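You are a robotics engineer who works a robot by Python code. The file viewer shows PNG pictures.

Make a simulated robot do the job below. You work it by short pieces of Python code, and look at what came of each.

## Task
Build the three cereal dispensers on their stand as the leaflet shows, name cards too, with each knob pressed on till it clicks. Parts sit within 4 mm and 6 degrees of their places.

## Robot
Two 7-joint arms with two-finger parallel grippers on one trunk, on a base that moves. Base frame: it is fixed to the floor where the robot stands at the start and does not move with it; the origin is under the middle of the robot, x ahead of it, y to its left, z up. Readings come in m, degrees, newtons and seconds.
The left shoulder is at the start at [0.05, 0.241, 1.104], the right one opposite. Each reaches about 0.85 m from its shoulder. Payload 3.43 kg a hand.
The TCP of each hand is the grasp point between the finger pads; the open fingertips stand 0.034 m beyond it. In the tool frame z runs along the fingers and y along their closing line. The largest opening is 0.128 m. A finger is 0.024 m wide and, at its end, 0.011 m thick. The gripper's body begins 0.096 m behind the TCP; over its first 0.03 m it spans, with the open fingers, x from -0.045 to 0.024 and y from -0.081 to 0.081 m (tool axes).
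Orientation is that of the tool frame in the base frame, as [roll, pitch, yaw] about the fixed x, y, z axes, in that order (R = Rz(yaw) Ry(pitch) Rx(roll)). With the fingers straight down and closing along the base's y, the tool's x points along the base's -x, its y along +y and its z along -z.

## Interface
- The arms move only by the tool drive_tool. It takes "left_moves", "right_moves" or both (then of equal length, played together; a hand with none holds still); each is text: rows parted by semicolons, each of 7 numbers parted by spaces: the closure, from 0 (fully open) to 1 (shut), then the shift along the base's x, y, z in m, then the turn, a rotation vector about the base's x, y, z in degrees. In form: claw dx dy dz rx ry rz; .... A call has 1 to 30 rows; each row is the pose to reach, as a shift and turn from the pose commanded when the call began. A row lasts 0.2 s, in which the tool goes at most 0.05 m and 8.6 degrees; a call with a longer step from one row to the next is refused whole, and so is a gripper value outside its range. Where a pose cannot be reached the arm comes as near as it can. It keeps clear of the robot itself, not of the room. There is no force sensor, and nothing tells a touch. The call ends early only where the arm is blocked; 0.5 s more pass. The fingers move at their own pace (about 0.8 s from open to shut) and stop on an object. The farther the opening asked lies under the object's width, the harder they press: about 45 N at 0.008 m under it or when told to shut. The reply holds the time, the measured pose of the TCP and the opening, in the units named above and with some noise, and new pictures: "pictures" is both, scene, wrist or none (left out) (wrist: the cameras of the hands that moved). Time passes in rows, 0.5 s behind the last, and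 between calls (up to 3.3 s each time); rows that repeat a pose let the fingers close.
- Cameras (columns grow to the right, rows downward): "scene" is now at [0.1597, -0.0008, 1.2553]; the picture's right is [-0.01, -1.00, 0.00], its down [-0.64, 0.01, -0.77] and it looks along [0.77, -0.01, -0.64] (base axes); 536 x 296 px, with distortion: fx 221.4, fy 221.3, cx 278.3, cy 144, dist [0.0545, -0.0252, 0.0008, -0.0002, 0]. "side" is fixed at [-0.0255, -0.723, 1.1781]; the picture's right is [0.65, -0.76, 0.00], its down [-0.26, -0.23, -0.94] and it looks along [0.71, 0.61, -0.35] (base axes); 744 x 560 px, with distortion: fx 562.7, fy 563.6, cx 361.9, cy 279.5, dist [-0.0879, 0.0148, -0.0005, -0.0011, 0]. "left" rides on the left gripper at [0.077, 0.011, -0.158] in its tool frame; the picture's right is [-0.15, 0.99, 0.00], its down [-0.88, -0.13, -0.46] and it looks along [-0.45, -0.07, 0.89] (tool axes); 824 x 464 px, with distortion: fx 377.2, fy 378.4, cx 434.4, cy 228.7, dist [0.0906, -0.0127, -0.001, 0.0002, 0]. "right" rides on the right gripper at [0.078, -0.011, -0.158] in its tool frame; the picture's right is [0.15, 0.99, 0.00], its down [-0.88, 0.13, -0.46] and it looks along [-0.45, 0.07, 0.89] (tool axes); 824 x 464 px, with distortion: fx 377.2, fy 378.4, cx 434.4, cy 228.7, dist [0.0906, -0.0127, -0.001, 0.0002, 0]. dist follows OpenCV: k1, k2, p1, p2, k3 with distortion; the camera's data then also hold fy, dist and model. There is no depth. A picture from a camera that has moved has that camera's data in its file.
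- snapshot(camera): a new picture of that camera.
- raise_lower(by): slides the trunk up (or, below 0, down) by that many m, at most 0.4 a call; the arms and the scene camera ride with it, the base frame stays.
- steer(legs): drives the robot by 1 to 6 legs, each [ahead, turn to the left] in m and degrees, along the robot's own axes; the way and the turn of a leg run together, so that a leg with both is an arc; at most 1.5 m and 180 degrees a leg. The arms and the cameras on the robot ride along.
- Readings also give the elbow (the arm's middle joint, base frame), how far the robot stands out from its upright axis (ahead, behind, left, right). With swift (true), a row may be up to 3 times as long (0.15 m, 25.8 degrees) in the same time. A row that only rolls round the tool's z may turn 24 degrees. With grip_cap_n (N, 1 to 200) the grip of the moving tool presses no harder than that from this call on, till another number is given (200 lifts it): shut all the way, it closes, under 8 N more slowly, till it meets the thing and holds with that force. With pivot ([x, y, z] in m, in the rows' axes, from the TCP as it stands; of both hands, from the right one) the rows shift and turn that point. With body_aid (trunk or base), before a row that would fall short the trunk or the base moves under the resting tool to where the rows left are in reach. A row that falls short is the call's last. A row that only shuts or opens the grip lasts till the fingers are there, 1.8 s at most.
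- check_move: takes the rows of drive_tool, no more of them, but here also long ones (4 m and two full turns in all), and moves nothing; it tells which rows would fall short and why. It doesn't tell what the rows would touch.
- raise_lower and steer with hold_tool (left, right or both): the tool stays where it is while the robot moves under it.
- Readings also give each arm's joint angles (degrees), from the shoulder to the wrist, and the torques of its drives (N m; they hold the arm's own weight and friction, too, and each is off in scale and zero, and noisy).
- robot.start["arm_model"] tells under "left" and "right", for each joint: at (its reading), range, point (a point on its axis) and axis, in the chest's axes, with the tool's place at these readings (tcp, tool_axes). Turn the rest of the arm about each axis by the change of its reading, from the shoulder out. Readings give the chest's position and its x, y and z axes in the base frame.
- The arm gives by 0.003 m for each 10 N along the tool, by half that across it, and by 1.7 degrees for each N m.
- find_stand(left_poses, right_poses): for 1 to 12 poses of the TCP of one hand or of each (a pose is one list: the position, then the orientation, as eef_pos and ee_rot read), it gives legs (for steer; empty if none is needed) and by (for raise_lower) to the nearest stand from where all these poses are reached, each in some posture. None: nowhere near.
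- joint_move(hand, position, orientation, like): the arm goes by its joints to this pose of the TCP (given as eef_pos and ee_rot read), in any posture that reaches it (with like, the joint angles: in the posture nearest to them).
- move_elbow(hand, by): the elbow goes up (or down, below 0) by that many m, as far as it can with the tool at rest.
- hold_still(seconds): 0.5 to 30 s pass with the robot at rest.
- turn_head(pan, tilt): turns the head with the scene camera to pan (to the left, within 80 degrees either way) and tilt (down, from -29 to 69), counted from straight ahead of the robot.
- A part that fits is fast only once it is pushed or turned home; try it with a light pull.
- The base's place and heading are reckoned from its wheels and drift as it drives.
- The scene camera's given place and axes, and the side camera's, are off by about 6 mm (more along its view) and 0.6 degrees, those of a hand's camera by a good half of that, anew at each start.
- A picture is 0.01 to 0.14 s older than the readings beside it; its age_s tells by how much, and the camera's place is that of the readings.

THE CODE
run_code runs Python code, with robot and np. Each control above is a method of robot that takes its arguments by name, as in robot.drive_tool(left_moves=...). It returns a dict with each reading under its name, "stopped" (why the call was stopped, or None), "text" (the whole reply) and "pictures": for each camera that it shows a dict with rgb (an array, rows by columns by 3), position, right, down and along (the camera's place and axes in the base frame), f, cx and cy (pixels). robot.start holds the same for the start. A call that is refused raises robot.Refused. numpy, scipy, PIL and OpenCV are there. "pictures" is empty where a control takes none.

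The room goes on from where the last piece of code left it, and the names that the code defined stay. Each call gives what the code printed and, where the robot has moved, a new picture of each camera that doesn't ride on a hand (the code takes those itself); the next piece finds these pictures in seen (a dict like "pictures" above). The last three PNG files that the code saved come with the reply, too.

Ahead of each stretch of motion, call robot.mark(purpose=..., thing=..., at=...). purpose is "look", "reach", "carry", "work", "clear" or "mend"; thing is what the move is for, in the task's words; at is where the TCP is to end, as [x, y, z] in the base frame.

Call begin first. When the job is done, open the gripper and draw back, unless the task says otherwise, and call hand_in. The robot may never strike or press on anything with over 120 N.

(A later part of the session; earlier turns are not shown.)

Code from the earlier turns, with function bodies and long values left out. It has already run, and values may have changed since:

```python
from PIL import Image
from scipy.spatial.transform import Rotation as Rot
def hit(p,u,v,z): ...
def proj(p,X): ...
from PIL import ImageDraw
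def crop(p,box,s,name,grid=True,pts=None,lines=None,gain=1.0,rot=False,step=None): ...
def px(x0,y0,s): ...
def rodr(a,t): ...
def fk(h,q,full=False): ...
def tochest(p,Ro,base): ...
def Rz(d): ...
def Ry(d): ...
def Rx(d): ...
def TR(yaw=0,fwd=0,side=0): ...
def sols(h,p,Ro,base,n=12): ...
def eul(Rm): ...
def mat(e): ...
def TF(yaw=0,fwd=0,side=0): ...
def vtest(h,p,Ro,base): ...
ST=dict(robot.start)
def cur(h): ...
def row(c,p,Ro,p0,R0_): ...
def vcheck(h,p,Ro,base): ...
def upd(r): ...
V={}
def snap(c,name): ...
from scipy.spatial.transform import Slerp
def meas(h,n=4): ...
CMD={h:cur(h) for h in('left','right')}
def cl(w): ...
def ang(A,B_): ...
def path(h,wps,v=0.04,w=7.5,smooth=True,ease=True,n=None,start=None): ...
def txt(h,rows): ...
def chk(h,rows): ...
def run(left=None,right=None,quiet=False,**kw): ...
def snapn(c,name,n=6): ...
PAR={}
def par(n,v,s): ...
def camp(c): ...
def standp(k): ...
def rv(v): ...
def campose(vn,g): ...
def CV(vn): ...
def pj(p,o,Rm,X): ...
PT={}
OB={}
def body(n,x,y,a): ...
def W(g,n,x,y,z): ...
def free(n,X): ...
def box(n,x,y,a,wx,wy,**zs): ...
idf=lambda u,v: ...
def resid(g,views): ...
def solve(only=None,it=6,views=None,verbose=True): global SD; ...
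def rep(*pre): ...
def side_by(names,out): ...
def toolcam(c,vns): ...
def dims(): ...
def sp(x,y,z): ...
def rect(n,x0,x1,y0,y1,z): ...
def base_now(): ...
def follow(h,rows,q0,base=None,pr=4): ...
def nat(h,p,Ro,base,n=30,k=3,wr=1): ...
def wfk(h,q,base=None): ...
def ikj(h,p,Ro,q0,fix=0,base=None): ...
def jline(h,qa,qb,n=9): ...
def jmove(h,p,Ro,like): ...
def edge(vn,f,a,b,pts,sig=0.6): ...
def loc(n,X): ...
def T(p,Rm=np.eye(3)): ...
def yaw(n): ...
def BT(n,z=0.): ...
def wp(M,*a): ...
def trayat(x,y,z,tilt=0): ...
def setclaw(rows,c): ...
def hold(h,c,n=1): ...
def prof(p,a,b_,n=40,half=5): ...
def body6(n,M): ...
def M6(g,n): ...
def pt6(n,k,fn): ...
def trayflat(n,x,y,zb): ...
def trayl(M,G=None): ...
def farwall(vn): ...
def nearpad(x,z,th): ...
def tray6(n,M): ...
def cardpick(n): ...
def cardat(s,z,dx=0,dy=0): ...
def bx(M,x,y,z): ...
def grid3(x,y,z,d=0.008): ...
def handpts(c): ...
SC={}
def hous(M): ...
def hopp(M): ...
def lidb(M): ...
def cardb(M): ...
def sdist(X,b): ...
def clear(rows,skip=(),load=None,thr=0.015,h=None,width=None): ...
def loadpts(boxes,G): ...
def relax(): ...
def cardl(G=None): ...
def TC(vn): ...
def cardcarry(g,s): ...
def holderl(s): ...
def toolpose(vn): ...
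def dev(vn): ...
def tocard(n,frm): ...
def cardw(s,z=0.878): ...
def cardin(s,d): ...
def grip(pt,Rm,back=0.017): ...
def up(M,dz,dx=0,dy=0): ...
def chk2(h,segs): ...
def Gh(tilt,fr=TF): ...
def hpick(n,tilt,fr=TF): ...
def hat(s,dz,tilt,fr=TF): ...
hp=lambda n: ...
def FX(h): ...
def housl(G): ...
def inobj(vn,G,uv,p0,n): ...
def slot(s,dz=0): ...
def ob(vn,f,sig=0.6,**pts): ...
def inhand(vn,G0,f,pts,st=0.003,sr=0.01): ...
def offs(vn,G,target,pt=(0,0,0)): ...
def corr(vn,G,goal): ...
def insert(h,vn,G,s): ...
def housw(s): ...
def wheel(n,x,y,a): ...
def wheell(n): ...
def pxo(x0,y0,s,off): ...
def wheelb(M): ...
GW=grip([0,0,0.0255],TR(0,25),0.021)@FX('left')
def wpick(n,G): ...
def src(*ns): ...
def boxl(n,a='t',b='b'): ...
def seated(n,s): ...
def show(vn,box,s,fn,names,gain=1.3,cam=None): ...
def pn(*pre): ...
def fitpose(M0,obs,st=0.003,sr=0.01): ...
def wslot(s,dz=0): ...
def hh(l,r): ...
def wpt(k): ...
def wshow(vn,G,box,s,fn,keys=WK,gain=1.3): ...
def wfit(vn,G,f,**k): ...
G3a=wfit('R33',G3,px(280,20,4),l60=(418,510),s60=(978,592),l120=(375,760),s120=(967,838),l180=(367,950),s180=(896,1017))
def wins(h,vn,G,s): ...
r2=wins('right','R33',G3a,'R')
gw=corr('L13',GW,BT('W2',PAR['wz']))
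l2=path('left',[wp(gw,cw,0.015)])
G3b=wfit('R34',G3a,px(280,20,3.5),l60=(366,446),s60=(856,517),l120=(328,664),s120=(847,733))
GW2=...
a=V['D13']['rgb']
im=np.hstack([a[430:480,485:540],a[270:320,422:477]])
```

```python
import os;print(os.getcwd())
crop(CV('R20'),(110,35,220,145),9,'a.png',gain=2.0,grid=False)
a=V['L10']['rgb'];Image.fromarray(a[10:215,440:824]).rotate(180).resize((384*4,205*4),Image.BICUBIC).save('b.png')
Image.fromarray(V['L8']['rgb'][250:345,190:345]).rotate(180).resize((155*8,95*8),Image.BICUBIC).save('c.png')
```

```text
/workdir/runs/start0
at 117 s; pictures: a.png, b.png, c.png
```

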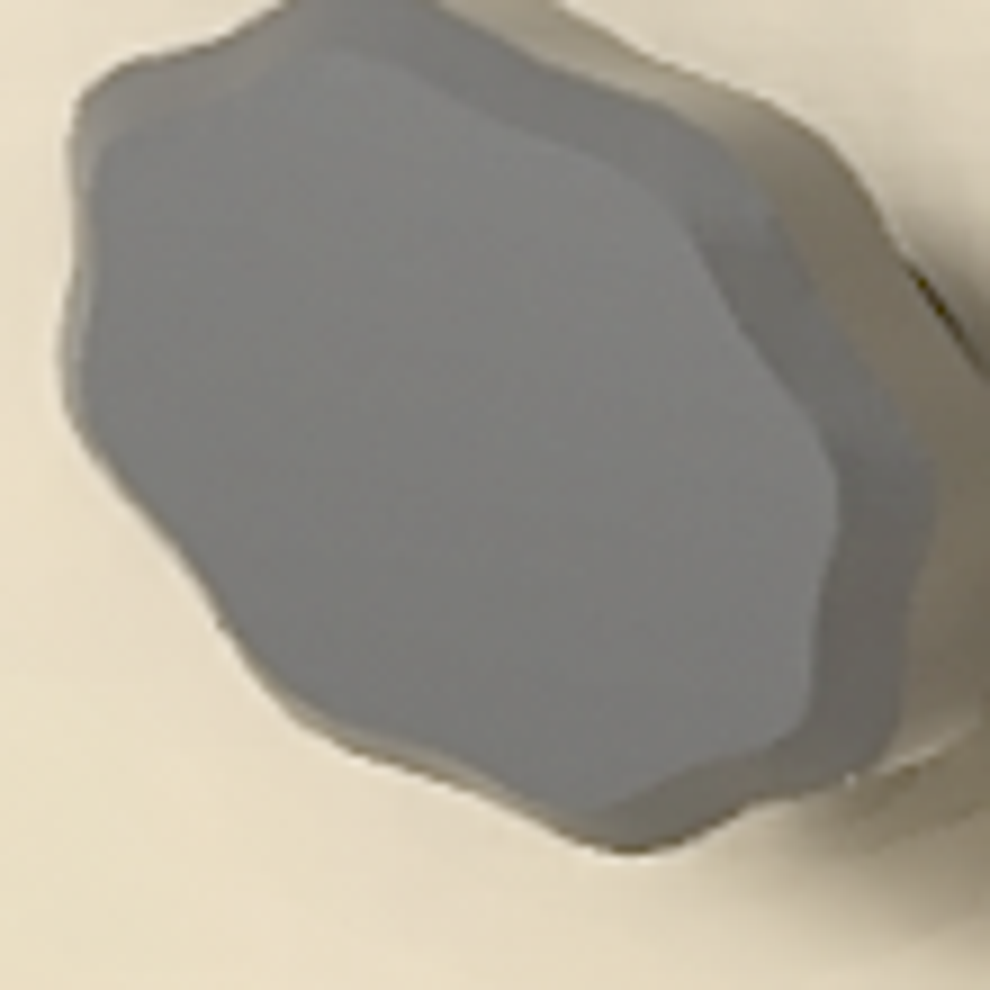

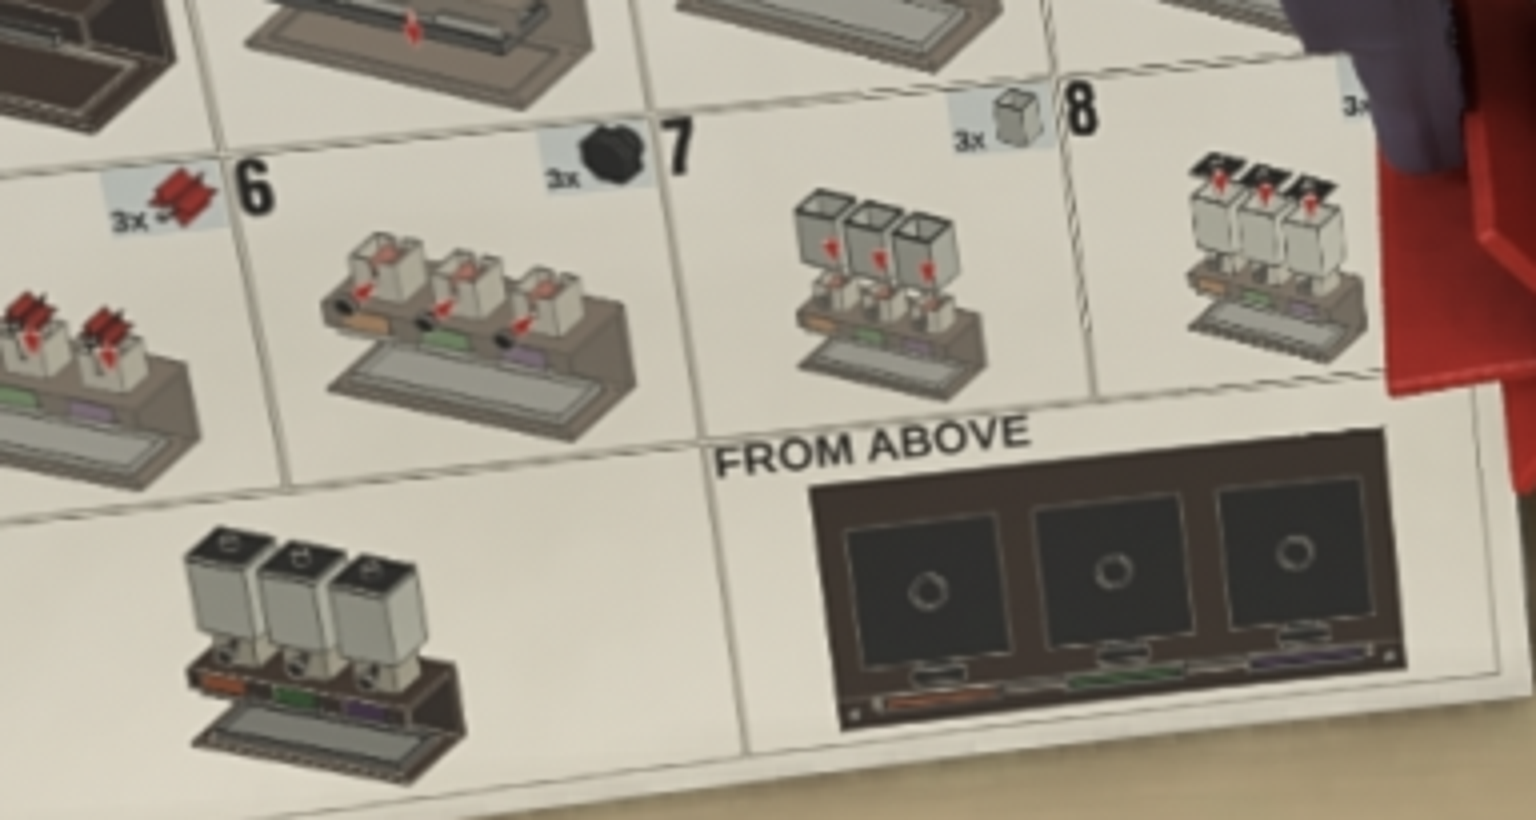

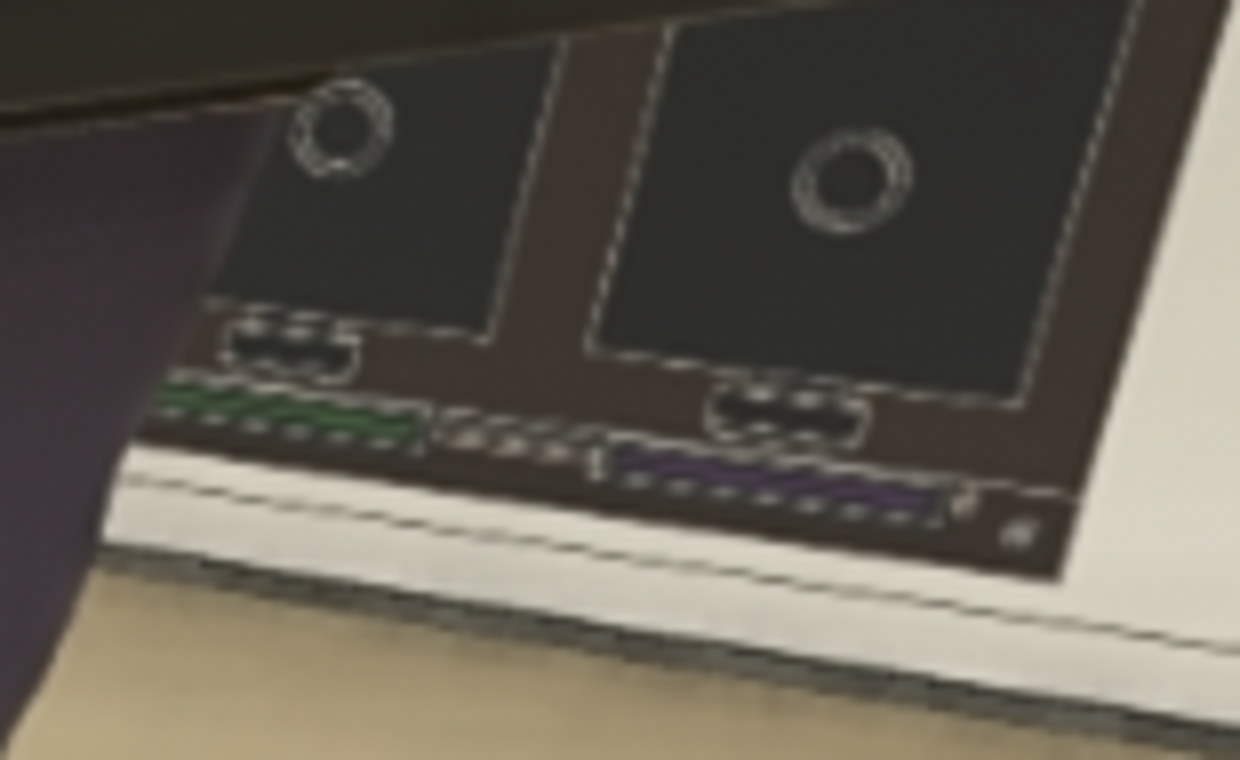

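```python
import cv2
Hm,_=cv2.findHomography(np.array([(590,352),(1022,405),(1060,580),(1018,533),(852,180),(342,128),(490,340)],float),np.array([(-53.4,-81.6),(-53.4,-188.4),(-98.3,-209.1),(-88,-197.9),(0,-135),(0,0),(-53.4,-53.4)],float))
print(cv2.perspectiveTransform(np.array([[(790,392),(787,440),(706,405),(870,422),(292,325),(290,372),(1075,497)]],float),Hm).round(1))
KD=dict(R=0.0195,a=0.0006,H=0.026,ch=0.0025,hb=0.013,rh=0.0115)   # mean radius, lobe, height, chamfer, head underside, hub radius
def krings(d):
    th=np.linspace(0,2*np.pi,64,endpoint=False);r=d['R']+d['a']*np.cos(8*th);ring=lambda r,z:np.c_[r*np.cos(th),r*np.sin(th),np.full(64,z)]
    return [ring(r-d['ch'],d['H']),ring(r,d['H']-d['ch']),ring(r,d['hb']+d['ch']),ring(r-d['ch'],d['hb'])],[ring(d['rh']+0*th,d['hb']),ring(d['rh']+0*th,0)]
def ksil(cam,M,d,box,S=6):
    img=np.zeros(((box[3]-box[1])*S,(box[2]-box[0])*S),np.uint8)
    for part in krings(d):
        U=[np.round(((proj(cam,X@M[:3,:3].T+M[:3,3])-box[:2]+.5)*S-.5)*16).astype(np.int32) for X in part]
        for u in U: cv2.fillPoly(img,[u],255,cv2.LINE_8,4)
        for A,B in zip(U[:-1],U[1:]):
            for i in range(64): cv2.fillConvexPoly(img,np.array([A[i],A[i-1],B[i-1],B[i]]),255,cv2.LINE_8,4)
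    return img
def kline(M,d=None):
    h,u=krings(d or KD);return [np.vstack([X,X[:1]])@M[:3,:3].T+M[:3,3] for X in(h[0],h[1],h[2],u[1])]
def kdraw(cam,M,box,s,fn,gain=2.0,d=None,extra=None):
    crop(cam,box,s,fn,grid=False,gain=gain,pts=extra);im=Image.open(fn);D=ImageDraw.Draw(im)
    for X in kline(M,d):
        for u,v in (proj(cam,X)-box[:2]+.5)*s: D.point([(u,v),(u+1,v),(u,v+1),(u+1,v+1)],fill=(255,0,255))
    im.save(fn)
f=px(110,35,9);P=np.array([hit(CV('R20'),*f(*q),0.7455) for q in[(345,50),(640,185),(835,480),(800,730),(595,810),(300,705),(82,400),(100,155)]]);c_=P.mean(0);print(c_,np.linalg.norm(P-c_,axis=1).round(4),(np.degrees(np.arctan2(*(P-c_)[:,1::-1].T))%45).round(0))
f=px(560,0,8)
for pts in([(270,68),(375,68),(432,172),(412,305),(300,395),(195,385),(145,285),(165,160)],[(770,422),(865,445),(900,555),(838,685),(728,740),(635,700),(612,595),(662,480)]):
    P=np.array([hit(CV('R25'),*f(*q),0.7455) for q in pts]);c2=P.mean(0);print(c2,np.linalg.norm(P-c2,axis=1).round(4),(np.degrees(np.arctan2(*(P-c2)[:,1::-1].T))%45).round(0))
```

```text
[[[ -57.9 -133.7]
  [ -71.  -136.2]
  [ -64.4 -113.9]
  [ -63.2 -155. ]
  [ -56.8    2. ]
  [ -70.6   -0.3]
  [ -75.8 -207.3]]]
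[ 0.5265 -0.4919  0.7455] [0.017  0.0167 0.0167 0.0171 0.0169 0.0172 0.0169 0.017 ] [ 7.  9.  6.  6. 10.  9.  3.  8.]
[ 0.9424 -0.1133  0.7455] [0.0172 0.018  0.017  0.018  0.0177 0.0179 0.0167 0.0171] [24. 29. 28. 27. 23. 26. 27. 27.]
[ 0.9134 -0.1803  0.7455] [0.0172 0.0177 0.0174 0.0178 0.0182 0.0174 0.0163 0.017 ] [13. 18. 16. 10. 12. 13. 13. 12.]
at 117 s; pictures: none, as the robot has not moved
```

```python
from scipy import ndimage as ndi
def contour(vn_or_rgb,box,seed,th=None,S=4,keep=None):
    a=V[vn_or_rgb]['rgb'] if isinstance(vn_or_rgb,str) else vn_or_rgb
    g=a[box[1]:box[3],box[0]:box[2]].astype(float).mean(2);g=cv2.resize(g,None,fx=S,fy=S,interpolation=cv2.INTER_CUBIC)
    if th is None: th=(np.percentile(g,8)+np.percentile(g,75))/2
    lab,_=ndi.label(g<th);m=ndi.binary_fill_holes(lab==lab[int((seed[1]-box[1])*S),int((seed[0]-box[0])*S)])
    cs=max(cv2.findContours(m.astype(np.uint8),cv2.RETR_EXTERNAL,cv2.CHAIN_APPROX_NONE)[0],key=len)[:,0]
    cs=cs[(cs.min(1)>1)&(cs[:,0]<g.shape[1]-2)&(cs[:,1]<g.shape[0]-2)]
    uv=(cs+.5)/S-.5+box[:2];return uv[::max(1,len(uv)//120)]
def sildist(cam,M,d,box,uv,S=6):
    m=ksil(cam,M,d,box,S)>0;D=(ndi.distance_transform_edt(~m)-ndi.distance_transform_edt(m))/S
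    q=(uv-box[:2]+.5)*S-.5;return ndi.map_coordinates(D,[q[:,1],q[:,0]],order=1,mode='nearest')
def gn(r,x,h,it=6):
    x=np.array(x,float)
    for k in range(it):
        r0=r(x);w=1/np.sqrt(1+(r0/1.5)**2);J=np.array([(r(x+np.eye(len(x))[i]*h[i])-r(x-np.eye(len(x))[i]*h[i]))/2 for i in range(len(x))]).T
        x=x-np.linalg.lstsq(J*w[:,None],r0*w,rcond=None)[0]*h
    return x,r(x)
V['D13']['cam']='side'
ZT=0.7195
b1,b2=(105,20,240,145),(485,430,540,480)
u1,u2=contour('R20',b1,(160,85),th=95),contour('D13',b2,(512,455),th=95)
c1,c2=CV('R20'),CV('D13')
def r(x):
    d=dict(R=x[0],a=x[1],H=x[2],ch=x[3],hb=x[4],rh=x[5])
    return np.r_[sildist(c1,T([x[6],x[7],ZT],Rz(x[8])),d,b1,u1)/0.5,sildist(c2,T([x[9],x[10],ZT],Rz(x[8])),d,b2,u2)/0.5,(x[9:11]-x[6:8])/0.001,(x[3]-0.003)/0.0005]
x,res=gn(r,[0.0195,0.0006,0.026,0.003,0.013,0.0115,0.5265,-0.4919,7,0.5265,-0.4919],np.array([3e-4]*8+[2,3e-4,3e-4]))
print(x.round(5),np.sqrt((res**2).mean()))
KD=dict(R=x[0],a=x[1],H=x[2],ch=x[3],hb=x[4],rh=x[5])
kdraw(c1,T([x[6],x[7],ZT],Rz(x[8])),b1,7,'a.png');kdraw(c2,T([x[9],x[10],ZT],Rz(x[8])),b2,16,'b.png')
```

```text
[ 0.0192  0.0007  0.0229  0.0033  0.0075  0.016   0.5272 -0.494   6.725   0.5288 -0.4927] 10.627197958950882
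at 117 s; pictures: a.png, b.png
```

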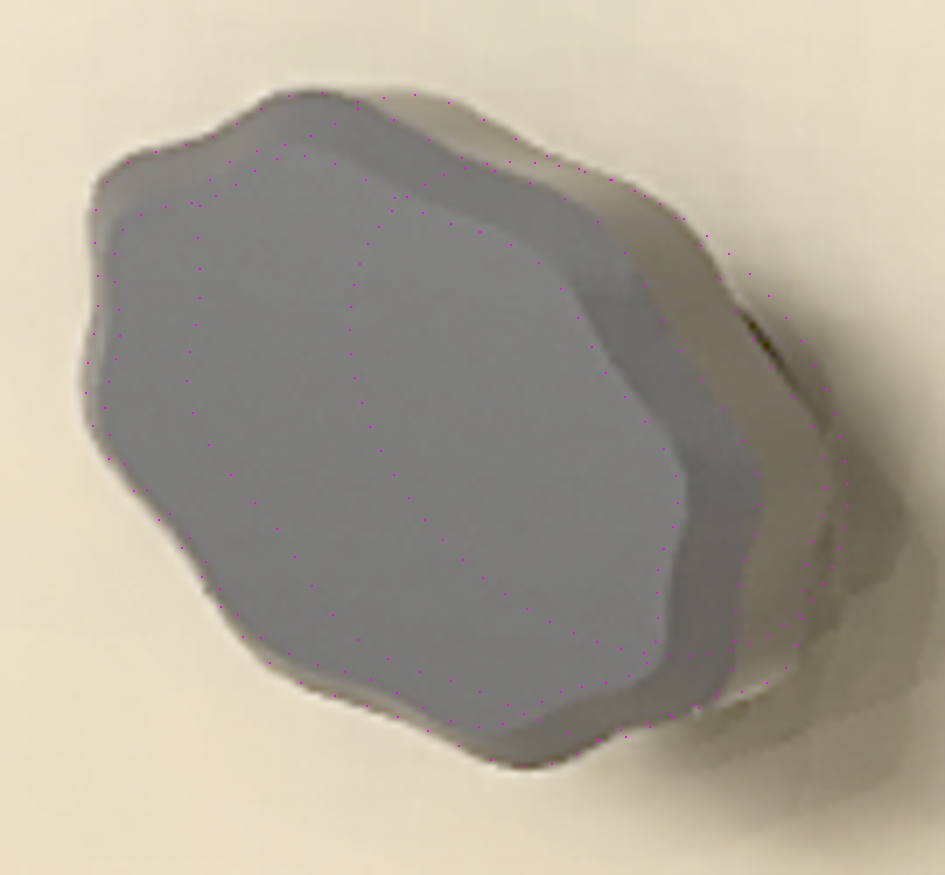

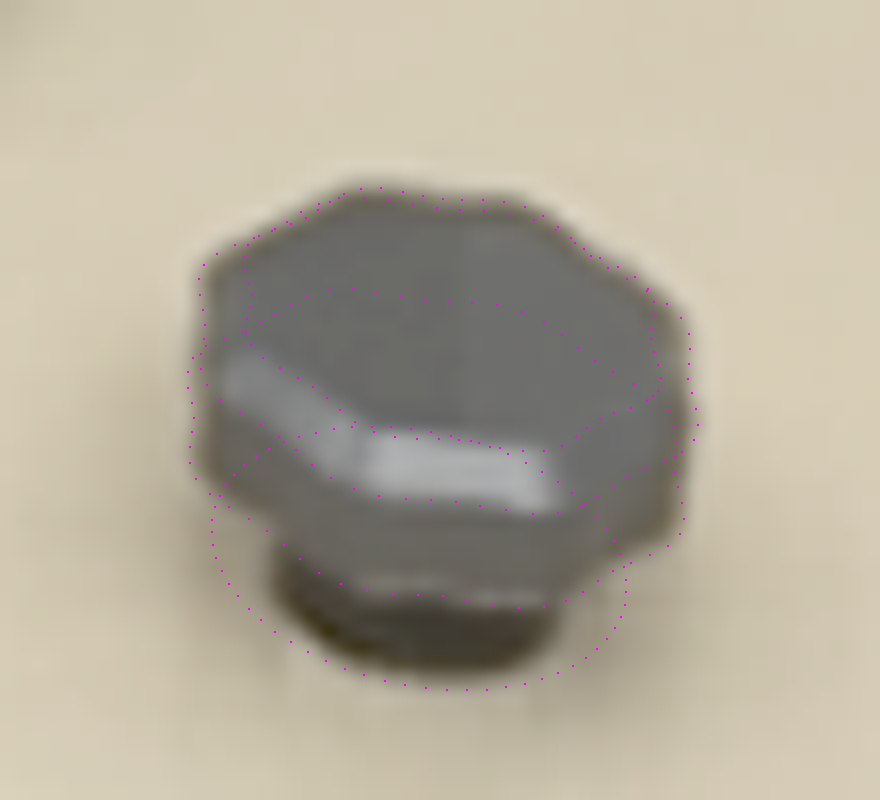

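```python
u1=contour('R20',b1,(160,85),th=110);u1=u1[(u1[:,0]<200)&~((u1[:,0]>188)&(u1[:,1]>110))]
u2=contour('D13',b2,(512,455),th=72)
b3,b4=(425,275,455,303),(446,288,477,316)
u3,u4=contour('D13',b3,(441,289),th=72),contour('D13',b4,(460,301),th=72);u3=u3[u3[:,0]<451];u4=u4[u4[:,0]>450]
def r(x):
    d=dict(R=x[0],a=x[1],H=x[2],ch=x[3],hb=x[4],rh=x[5])
    return np.r_[sildist(c1,T([x[6],x[7],ZT],Rz(x[8])),d,b1,u1)/0.5,(sildist(c2,T([x[9],x[10],ZT],Rz(x[8])),d,b2,u2)+x[15])/0.5,(sildist(c2,T([x[11],x[12],ZT],Rz(26.5)),d,b3,u3)+x[15])/0.5,(sildist(c2,T([x[13],x[14],ZT],Rz(13.4)),d,b4,u4)+x[15])/0.5,(x[9:11]-x[6:8])/0.001,(x[3]-0.003)/0.0002]
x,res=gn(r,[0.0192,0.0007,0.026,0.003,0.012,0.011,0.5265,-0.4919,7,0.5265,-0.4919,0.9424,-0.1133,0.9134,-0.1803,0],np.array([3e-4]*8+[2,3e-4,3e-4]+[1e-3]*4+[.2]))
print(x.round(5).tolist(),np.sqrt((res**2).mean()))
KD=dict(R=x[0],a=x[1],H=x[2],ch=x[3],hb=x[4],rh=x[5])
kdraw(c1,T([x[6],x[7],ZT],Rz(x[8])),b1,7,'a.png');kdraw(c2,T([x[9],x[10],ZT],Rz(x[8])),b2,16,'b.png');kdraw(c2,T([x[13],x[14],ZT],Rz(13.4)),(422,270,477,320),16,'c.png')
```

```text
[0.01901, 0.00074, 0.0255, 0.00321, 0.00974, 0.01312, 0.52668, -0.49246, 6.85482, 0.52592, -0.49398, 0.94297, -0.1133, 0.91279, -0.18107, 0.40321] 0.4682018421856905
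at 117 s; pictures: a.png, b.png, c.png
```

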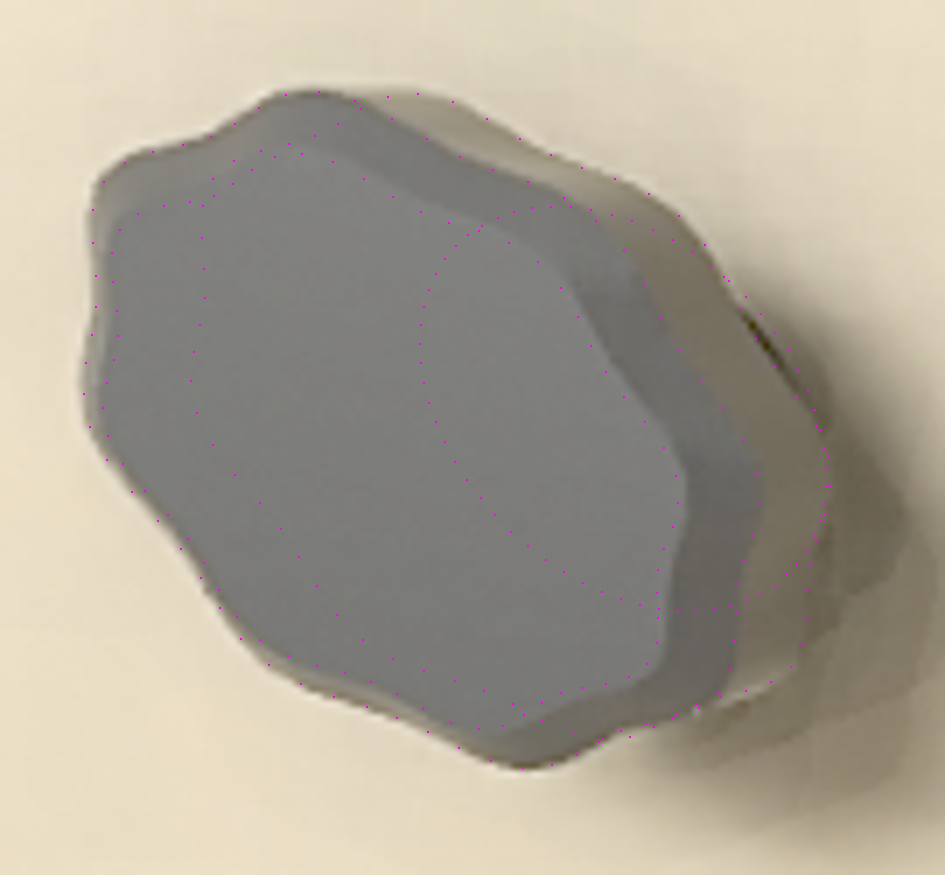

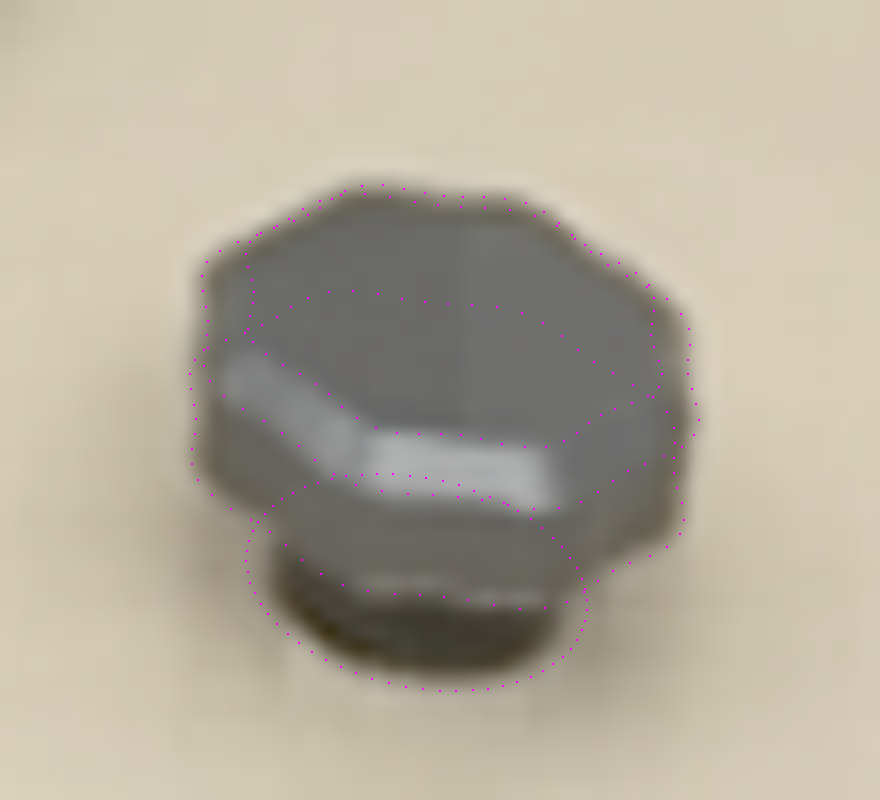

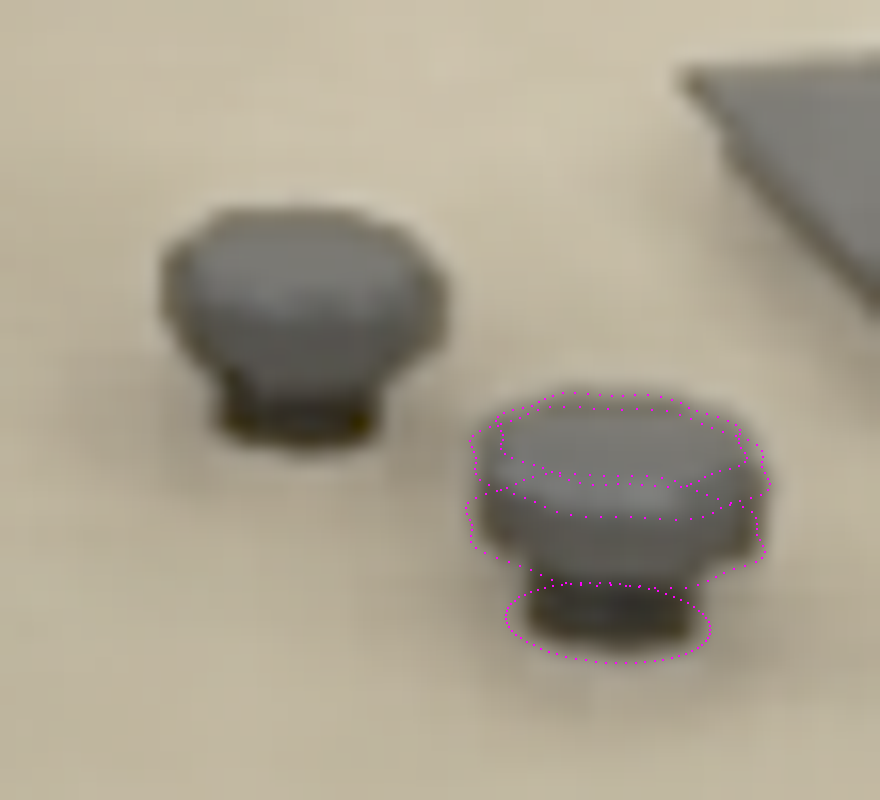

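```python
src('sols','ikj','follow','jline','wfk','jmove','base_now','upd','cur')
KD['rh']=0.0115
RK=np.array([[0,0,-1],[0,-1,0],[-1,0,0]],float)
KN={'knob1':[0.9425,-0.1133,49.0],'knob2':[0.9132,-0.1805,35.9],'knob3':[0.5266,-0.4923,29.4]}
def kpose(n,k=0): return T([KN[n][0],KN[n][1],ZT],Rz(KN[n][2]+45*k))
def GKf(al): return T([0,0,0.0177],TF(0,al))@T([0.003,0,-0.025])@FX('right')
def kslot(s,d=0,phi=0,dz=0): return wslot(s,dz)@T([-0.0455-d,0,0],Rx(phi)@RK)
print(robot.start['arm_model']['right'])
```

```text
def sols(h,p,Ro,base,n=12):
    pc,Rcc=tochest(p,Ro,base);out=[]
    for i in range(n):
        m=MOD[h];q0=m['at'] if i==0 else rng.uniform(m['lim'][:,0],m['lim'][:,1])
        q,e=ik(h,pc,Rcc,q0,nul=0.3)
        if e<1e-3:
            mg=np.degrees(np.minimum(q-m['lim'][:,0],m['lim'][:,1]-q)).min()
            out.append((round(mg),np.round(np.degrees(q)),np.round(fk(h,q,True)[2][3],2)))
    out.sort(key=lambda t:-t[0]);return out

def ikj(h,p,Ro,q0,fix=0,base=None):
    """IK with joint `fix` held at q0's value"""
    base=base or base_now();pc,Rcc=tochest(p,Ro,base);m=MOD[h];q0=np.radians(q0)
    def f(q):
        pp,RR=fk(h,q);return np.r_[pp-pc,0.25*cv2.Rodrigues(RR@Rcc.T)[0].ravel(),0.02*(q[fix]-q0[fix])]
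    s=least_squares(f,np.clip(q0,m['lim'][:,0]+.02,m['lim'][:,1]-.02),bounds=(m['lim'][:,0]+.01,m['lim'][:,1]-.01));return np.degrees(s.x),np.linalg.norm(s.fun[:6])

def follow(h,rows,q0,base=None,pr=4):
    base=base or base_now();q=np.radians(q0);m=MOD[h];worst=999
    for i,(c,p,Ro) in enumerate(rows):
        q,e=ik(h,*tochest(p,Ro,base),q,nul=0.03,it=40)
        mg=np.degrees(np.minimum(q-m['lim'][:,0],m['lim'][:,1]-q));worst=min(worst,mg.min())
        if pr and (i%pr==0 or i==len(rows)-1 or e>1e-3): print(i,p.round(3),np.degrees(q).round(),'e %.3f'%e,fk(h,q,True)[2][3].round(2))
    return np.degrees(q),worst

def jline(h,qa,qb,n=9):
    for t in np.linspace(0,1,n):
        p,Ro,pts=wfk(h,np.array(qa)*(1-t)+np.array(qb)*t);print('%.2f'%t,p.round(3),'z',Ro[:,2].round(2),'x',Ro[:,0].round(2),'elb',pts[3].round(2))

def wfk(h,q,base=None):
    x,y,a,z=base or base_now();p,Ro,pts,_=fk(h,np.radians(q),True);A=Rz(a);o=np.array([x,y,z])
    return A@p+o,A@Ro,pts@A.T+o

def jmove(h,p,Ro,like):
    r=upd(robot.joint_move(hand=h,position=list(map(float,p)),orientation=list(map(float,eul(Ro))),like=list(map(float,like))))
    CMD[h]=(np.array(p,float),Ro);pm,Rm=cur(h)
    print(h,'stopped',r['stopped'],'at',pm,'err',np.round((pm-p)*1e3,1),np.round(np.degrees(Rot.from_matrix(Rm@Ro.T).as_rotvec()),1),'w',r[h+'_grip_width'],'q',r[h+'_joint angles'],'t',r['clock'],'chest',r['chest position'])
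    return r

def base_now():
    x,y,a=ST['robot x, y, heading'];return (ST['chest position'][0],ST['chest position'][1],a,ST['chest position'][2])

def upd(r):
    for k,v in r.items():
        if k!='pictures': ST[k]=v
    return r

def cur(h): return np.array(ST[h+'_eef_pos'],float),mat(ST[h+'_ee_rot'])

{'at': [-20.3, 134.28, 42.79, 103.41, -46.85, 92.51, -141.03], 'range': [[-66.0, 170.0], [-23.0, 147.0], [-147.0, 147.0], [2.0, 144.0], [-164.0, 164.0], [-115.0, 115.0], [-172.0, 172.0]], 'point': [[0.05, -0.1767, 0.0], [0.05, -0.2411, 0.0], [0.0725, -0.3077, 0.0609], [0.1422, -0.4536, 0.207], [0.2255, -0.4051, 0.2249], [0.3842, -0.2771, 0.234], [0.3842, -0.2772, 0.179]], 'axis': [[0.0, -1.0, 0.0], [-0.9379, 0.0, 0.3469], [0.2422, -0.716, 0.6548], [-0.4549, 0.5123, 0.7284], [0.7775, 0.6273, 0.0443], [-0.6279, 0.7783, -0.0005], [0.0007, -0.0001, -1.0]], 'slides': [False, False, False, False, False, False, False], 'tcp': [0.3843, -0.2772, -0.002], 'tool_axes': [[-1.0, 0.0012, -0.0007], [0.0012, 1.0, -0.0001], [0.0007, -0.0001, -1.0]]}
at 117 s; pictures: none, as the robot has not moved
```

```python
SC['W3']=wheelb(wslot('R'))
def knobb(M): return [bx(M,(-.0198,.0198),(-.0198,.0198),(0.010,.0256)),bx(M,(-.0115,.0115),(-.0115,.0115),(0,.010))]
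for n in KN: SC[n]=knobb(kpose(n))
al=55;GK=GKf(al);ck=cl(0.062);cO=cl(0.118)
gk=kpose('knob2')@GK;pre=up(gk@T([0,0,-0.035]),0.035)
M0=T(*CMD['right'])
r1=path('right',[wp(M0@T([0,0,-0.07]),cO,0.03),((0.83,-0.14,0.92),TF(65,50),ck),wp(pre,ck,0.03)],start=(cO,*CMD['right']))
r2=path('right',[wp(gk,ck,0.015)],start=r1[-1])
clear(r1+r2,skip=['W3']);print(len(r1),pre[:3,3],gk[:3,3])
q1,_=follow('right',r1+r2,ST['right_joint angles'],pr=5)
def kcarry(gk,s,GK,phi=0,start=None,mid=(0.70,-0.13,0.93)):
    hv=kslot(s,0.024,phi)@GK;sl=Slerp([0,1],Rot.from_matrix([gk[:3,:3],hv[:3,:3]]));Rm=lambda t:sl(t).as_matrix()
    w=[wp(up(gk,0.035),1,0.02),(mid,Rm(0.55),1)]
    if s!='R': w.append(((0.675,(hv[1,3]+mid[1])/2+0.02,0.965),Rm(0.85),1))
    w+=[wp(up(hv,0.012,-0.022,-0.01),1),wp(hv,1,0.012)]
    return path('right',w,start=start or (1,gk[:3,3],gk[:3,:3]),w=8.)
print('turn',ang(gk[:3,:3],(kslot('R')@GK)[:3,:3]))
for s in 'RML':
    r3=kcarry(gk,s,GK);print(s,len(r3),r3[-1][1]);follow('right',r3,q1,pr=5);clear(r3,skip=['knob2'],load=loadpts(knobb(np.eye(4)),GK),width=0.037);print(chk2('right',[r1,r2,r3]))
```

```text
clear: fing-H3 12.8@1.5, fing-knob2 10.4@17.0, fing-table 5.1@17.0
12 [ 0.8744 -0.2077  0.8091] [ 0.8976 -0.1909  0.754 ]
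0 [0.794 0.002 0.951] [ 87.  80. -81. 107. -59.  61. -45.] e 0.000 [ 0.12 -0.54 -0.  ]
5 [ 0.824 -0.127  0.932] [ 78. 100. -81. 108. -53.  50. -51.] e 0.000 [ 0.02 -0.55  0.01]
10 [ 0.87  -0.205  0.821] [ 64. 102. -95. 108. -46.   8. -53.] e 0.000 [ 0.01 -0.55  0.02]
15 [ 0.891 -0.196  0.77 ] [  93.   95. -128.  101.  -26.    2.  -74.] e 0.000 [ 0.04 -0.55 -0.01]
17 [ 0.898 -0.191  0.754] [  99.   91. -138.   98.   61.    3. -159.] e 0.000 [ 0.06 -0.55 -0.01]
turn 155.0078166920154
R 25 [0.697  0.0262 0.9359]
0 [ 0.898 -0.191  0.765] [  77.   92. -114.  100.   39.    2. -137.] e 0.000 [ 0.05 -0.55 -0.01]
5 [ 0.848 -0.181  0.851] [   8.  114.  -45.  116.   -2.    4. -107.] e 0.000 [ 0.05 -0.53  0.12]
10 [ 0.727 -0.148  0.916] [  13.  143.  -44.  141.  -23.    5. -107.] e 0.004 [ 0.01 -0.44  0.24]
11 [ 0.711 -0.14   0.924] [ 15. 144. -41. 141. -42.  11. -92.] e 0.017 [-0.   -0.43  0.24]
12 [ 0.701 -0.132  0.929] [ 16. 144. -36. 141. -51.  16. -87.] e 0.026 [-0.   -0.43  0.24]
13 [ 0.696 -0.121  0.933] [ 14. 144. -30. 141. -58.  20. -82.] e 0.032 [ 0.01 -0.43  0.24]
14 [ 0.692 -0.107  0.936] [ 11. 144. -22. 141. -64.  25. -77.] e 0.037 [ 0.02 -0.43  0.25]
15 [ 0.688 -0.088  0.939] [  7. 144. -11. 141. -69.  30. -71.] e 0.041 [ 0.04 -0.43  0.25]
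16 [ 0.684 -0.068  0.941] [  1. 144.   1. 141. -74.  36. -65.] e 0.042 [ 0.07 -0.42  0.25]
17 [ 0.681 -0.047  0.943] [ -6. 144.  13. 141. -79.  43. -60.] e 0.039 [ 0.1  -0.42  0.25]
18 [ 0.679 -0.027  0.945] [-20. 136.  32. 141. -87.  61. -55.] e 0.035 [ 0.14 -0.45  0.21]
19 [ 0.677 -0.009  0.947] [-28. 138.  43. 141. -90.  68. -54.] e 0.029 [ 0.18 -0.44  0.2 ]
20 [0.676 0.005 0.948] [-35. 141.  50. 141. -92.  73. -56.] e 0.023 [ 0.2  -0.42  0.2 ]
21 [0.675 0.015 0.948] [-40. 143.  55. 141. -94.  78. -58.] e 0.018 [ 0.22 -0.41  0.19]
22 [0.679 0.021 0.945] [-42. 143.  56. 141. -96.  79. -58.] e 0.013 [ 0.23 -0.41  0.19]
23 [0.691 0.025 0.939] [ -43.  142.   54.  141. -100.   78.  -58.] e 0.007 [ 0.23 -0.42  0.18]
24 [0.697 0.026 0.936] [ -43.  142.   53.  141. -102.   77.  -58.] e 0.004 [ 0.23 -0.42  0.18]
clear: load-table 11.8@0.0, load-W3 11.5@24.0
('right hand would fall short: row 20, 21, 22, 23, 24, 25, 26, 27, 28 (row 20: joint 2, 4 at its end (1 is at the shoulder); short by 0.009 m and 3.0 degrees; another posture of the arm reaches the last pose; with body_aid the robot looks for a place from which the rows are in reach)', [0, 2, 3, 5, 6, 8, 10, 11, 13, 15, 16, 17, 18, 19, 21, 23, 24, 26, 27, 29, 31, 32, 34, 36, 37, 39, 40, 42], [12, 18, 43])
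M 25 [0.6967 0.1615 0.9359]
0 [ 0.898 -0.191  0.765] [  77.   92. -114.  100.   39.    2. -137.] e 0.000 [ 0.05 -0.55 -0.01]
5 [ 0.849 -0.183  0.847] [   8.  114.  -45.  115.   -2.    5. -108.] e 0.000 [ 0.05 -0.53  0.11]
10 [ 0.729 -0.15   0.91 ] [  12.  143.  -45.  141.  -24.    3. -106.] e 0.002 [ 0.01 -0.44  0.24]
11 [ 0.712 -0.141  0.92 ] [ 14. 144. -41. 141. -41.  10. -93.] e 0.016 [ 0.01 -0.43  0.24]
12 [ 0.701 -0.132  0.929] [ 16. 144. -36. 141. -51.  16. -86.] e 0.026 [-0.   -0.43  0.24]
13 [ 0.695 -0.119  0.937] [ 15. 144. -29. 141. -57.  22. -82.] e 0.032 [ 0.   -0.43  0.24]
14 [ 0.689 -0.097  0.945] [ 12. 144. -18. 141. -63.  28. -75.] e 0.038 [ 0.02 -0.43  0.25]
15 [ 0.684 -0.069  0.952] [  5. 144.  -3. 141. -68.  35. -66.] e 0.039 [ 0.05 -0.42  0.25]
16 [ 0.679 -0.037  0.959] [ -3. 144.  14. 141. -74.  43. -56.] e 0.034 [ 0.08 -0.42  0.25]
17 [ 0.676 -0.003  0.963] [-19. 138.  36. 141. -84.  60. -47.] e 0.023 [ 0.14 -0.44  0.22]
18 [0.675 0.031 0.965] [-30. 141.  50. 141. -89.  67. -43.] e 0.007 [ 0.19 -0.42  0.21]
20 [0.675 0.12  0.956] [ -63.  144.   79.  133. -100.   90.  -53.] e 0.029 [ 0.29 -0.41  0.12]
21 [0.675 0.15  0.949] [ -63.  144.   78.  132. -102.   86.  -61.] e 0.056 [ 0.29 -0.41  0.12]
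22 [0.679 0.157 0.943] [ -63.  144.   77.  131. -104.   84.  -63.] e 0.062 [ 0.29 -0.41  0.11]
23 [0.691 0.161 0.938] [ -63.  144.   75.  130. -105.   83.  -64.] e 0.062 [ 0.29 -0.41  0.11]
24 [0.697 0.161 0.936] [ -63.  144.   74.  129. -105.   82.  -65.] e 0.061 [ 0.29 -0.41  0.11]
clear: load-table 11.8@0.0
('right hand would fall short: row 20, 21, 22, 23, 24, 25, 26, 27, 28 (row 20: joint 2, 4 at its end (1 is at the shoulder); short by 0.009 m and 3.0 degrees; the last pose is in reach with the trunk moved by -0.05 m; with body_aid the robot looks for a place from which the rows are in reach)', [0, 2, 3, 5, 6, 8, 10, 11, 13, 15, 16, 17, 18, 19, 21, 23, 24, 26, 27, 29, 31, 32, 34, 36, 37, 39, 40, 42], [12, 18, 43])
L 27 [0.697  0.2956 0.9359]
0 [ 0.898 -0.191  0.765] [  77.   92. -115.  100.   39.    2. -137.] e 0.000 [ 0.05 -0.55 -0.01]
5 [ 0.85  -0.183  0.847] [   8.  113.  -46.  115.   -2.    5. -108.] e 0.000 [ 0.05 -0.53  0.11]
10 [ 0.731 -0.152  0.91 ] [  12.  142.  -45.  141.  -25.    3. -105.] e 0.001 [ 0.01 -0.44  0.23]
11 [ 0.713 -0.143  0.919] [ 14. 144. -42. 141. -40.   9. -95.] e 0.015 [ 0.01 -0.43  0.24]
12 [ 0.702 -0.133  0.928] [ 16. 144. -37. 141. -51.  16. -87.] e 0.025 [-0.   -0.43  0.24]
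13 [ 0.695 -0.118  0.936] [ 15. 144. -29. 141. -57.  21. -81.] e 0.032 [ 0.   -0.43  0.24]
14 [ 0.69  -0.089  0.944] [  9. 144. -15. 141. -64.  27. -70.] e 0.038 [ 0.03 -0.43  0.25]
15 [ 0.684 -0.049  0.951] [  1. 144.   4. 141. -73.  36. -56.] e 0.036 [ 0.07 -0.42  0.25]
16 [ 0.68  -0.004  0.958] [-17. 137.  31. 141. -84.  55. -41.] e 0.024 [ 0.13 -0.45  0.22]
17 [0.677 0.043 0.962] [-30. 141.  49. 141. -90.  64. -33.] e 0.004 [ 0.19 -0.43  0.21]
19 [0.675 0.129 0.965] [-63. 144.  81. 131. -99.  88. -44.] e 0.025 [ 0.29 -0.41  0.12]
20 [0.675 0.176 0.962] [ -63.  144.   80.  129. -100.   82.  -51.] e 0.062 [ 0.29 -0.41  0.12]
21 [0.675 0.224 0.958] [ -63.  144.   78.  127. -102.   77.  -57.] e 0.099 [ 0.29 -0.41  0.12]
22 [0.675 0.263 0.953] [ -63.  144.   77.  125. -104.   72.  -63.] e 0.130 [ 0.29 -0.41  0.12]
23 [0.675 0.284 0.948] [ -63.  144.   76.  125. -105.   70.  -68.] e 0.149 [ 0.29 -0.41  0.11]
24 [0.679 0.291 0.944] [ -63.  144.   75.  125. -106.   68.  -69.] e 0.154 [ 0.29 -0.41  0.11]
25 [0.691 0.295 0.938] [ -63.  144.   74.  123. -106.   67.  -70.] e 0.156 [ 0.29 -0.41  0.11]
26 [0.697 0.296 0.936] [ -63.  144.   73.  123. -107.   66.  -70.] e 0.155 [ 0.29 -0.41  0.11]
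clear: load-table 11.8@0.0, load-W1 11.5@26.0
('right hand would fall short: row 19, 20, 21, 22, 23, 24, 25, 26, 27, 28 (row 19: joint 2, 4 at its end (1 is at the shoulder); short by 0.007 m and 2.0 degrees; the last pose is in reach with the trunk moved by -0.15 m; with body_aid the robot looks for a place from which the rows are in reach)', [0, 2, 3, 5, 7, 8, 10, 11, 12, 14, 15, 17, 19, 20, 22, 24, 25, 27, 29, 30, 32, 34, 36, 37, 39, 41, 42, 44], [12, 18, 45])
at 117 s; pictures: scene, side
```

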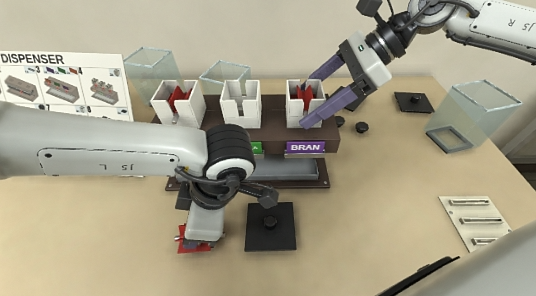

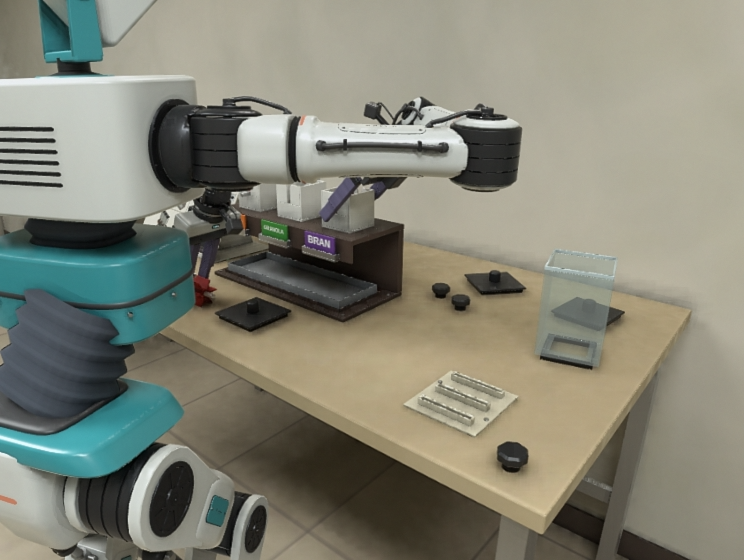

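```python
M0=T(*CMD['right']);cO=cl(0.115)
r1=path('right',[wp(M0@T([0,0,-0.075]),cO,0.025)],start=(cO,*CMD['right']))
gw=T(*CMD['left']);hvM=wslot('M',0.072)@GW2
l1=path('left',[wp(up(gw,0.035),1,0.02),((0.60,0.235,0.94),TR(65,25),1),((0.68,0.195,1.04),TR(22,25),1),wp(up(hvM,0.018,-0.025,0.005),1),wp(hvM,1,0.012)],w=8)
print(len(l1),len(r1),chk('left',l1),chk('right',r1));hh(l1,r1);clear(l1,skip=['W2'],load=loadpts(wheelb(np.eye(4)),GW2),width=0.032);clear(r1,skip=['W3'])
print({k:v for k,v in ST.items() if 'out' in k or 'chest' in k or 'robot' in k})
```

```text
17 4 every row is in reach every row is in reach
hand-hand min mm 112 at row 0
clear: load-table 9.4@0.0, load-H2 7.7@16.0
clear: fing-H3 11.5@1.5
{'robot x, y, heading': [0.2518, 0.0554, 24.5], 'stands out': [0.542, 0.28, 0.299, 0.602], 'chest position': [0.2535, 0.0565, 1.0906], 'chest axes': [[0.9095, 0.4157, 0.0], [-0.4157, 0.9095, 0.0], [0.0, 0.0, 1.0]], "left joints allow a turn about the tool's z of": [160.0, -180.0], "right joints allow a turn about the tool's z of": [220.0, -130.0]}
at 117 s; pictures: scene, side
```

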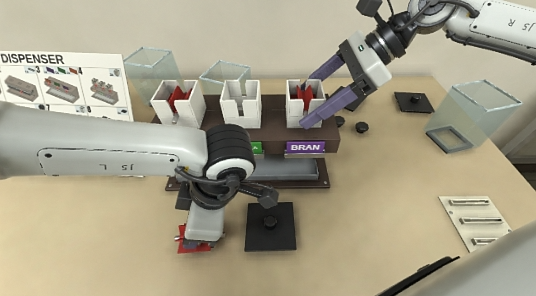

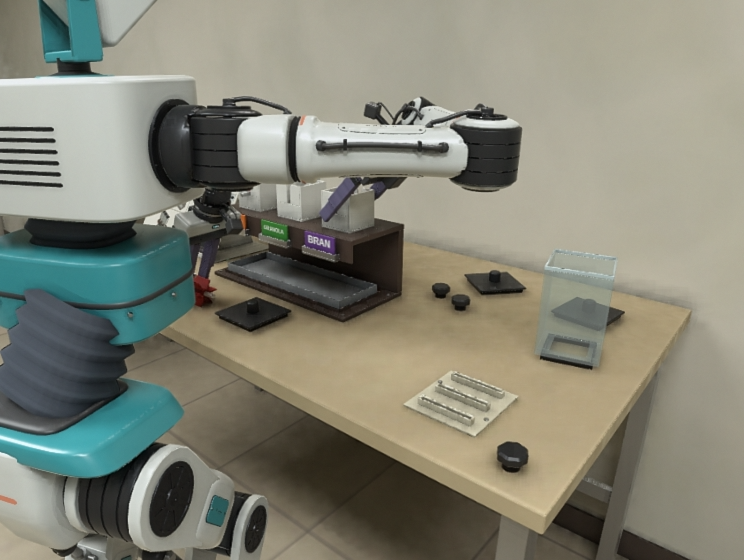

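```python
robot.mark(purpose='clear',thing='second paddle wheel',at=r1[-1][1].tolist())
run(right=hold('right',cO))
robot.mark(purpose='carry',thing='third paddle wheel',at=(wslot('M')@GW2)[:3,3].tolist())
run(left=l1,right=r1)
snapn('right','R35');snapn('left','L15')
ob('R35',px(0,0,1));ob('L15',px(0,0,1))
Image.fromarray(V['R35']['rgb']).save('a.png')
show('L15',(320,0,560,240),4.5,'b.png',pn('HM_','st_top'))
show('L15',(540,0,824,260),4,'c.png',pn('HL_','st_top'))
```

```text
right at [0.7946 0.0108 0.9347] err mm [ 1.1 -0.8  1.3] deg [-0.1  0.2  0.2] w 0.1151 q [86.3, 78.4, -83.7, 106.7, -59.7, 58.5, -45.6] t 118.1
left at [0.7912 0.1638 1.0333] err mm [-0.9  1.5 -0.4] deg [-0.1  0.1 -0.2] w 0.0317 q [110.5, -5.8, -87.9, 65.0, -89.7, 82.0, -131.8] t 121.8
right at [ 0.7942 -0.0416  0.9868] err mm [ 0.7 -0.4  0.2] deg [-0.   0.1  0.2] w 0.1151 q [90.2, 84.6, -78.6, 104.6, -54.7, 69.7, -48.2] t 121.8
b.png HM_FLt=(740,318) HM_FLb=(667,40) HM_FRt=(132,414) HM_FRb=(163,125) HM_BLt=(749,773) HM_BLb=(688,491) HM_BRt=(278,840) HM_BRb=(284,552)
c.png st_topBL=(519,508) HL_FLt=(854,87) HL_FRt=(220,209) HL_BLt=(595,569) HL_BLb=(414,324) HL_BRt=(123,641) HL_BRb=(19,392)
at 122 s; pictures: scene, side, a.png, b.png, c.png
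```

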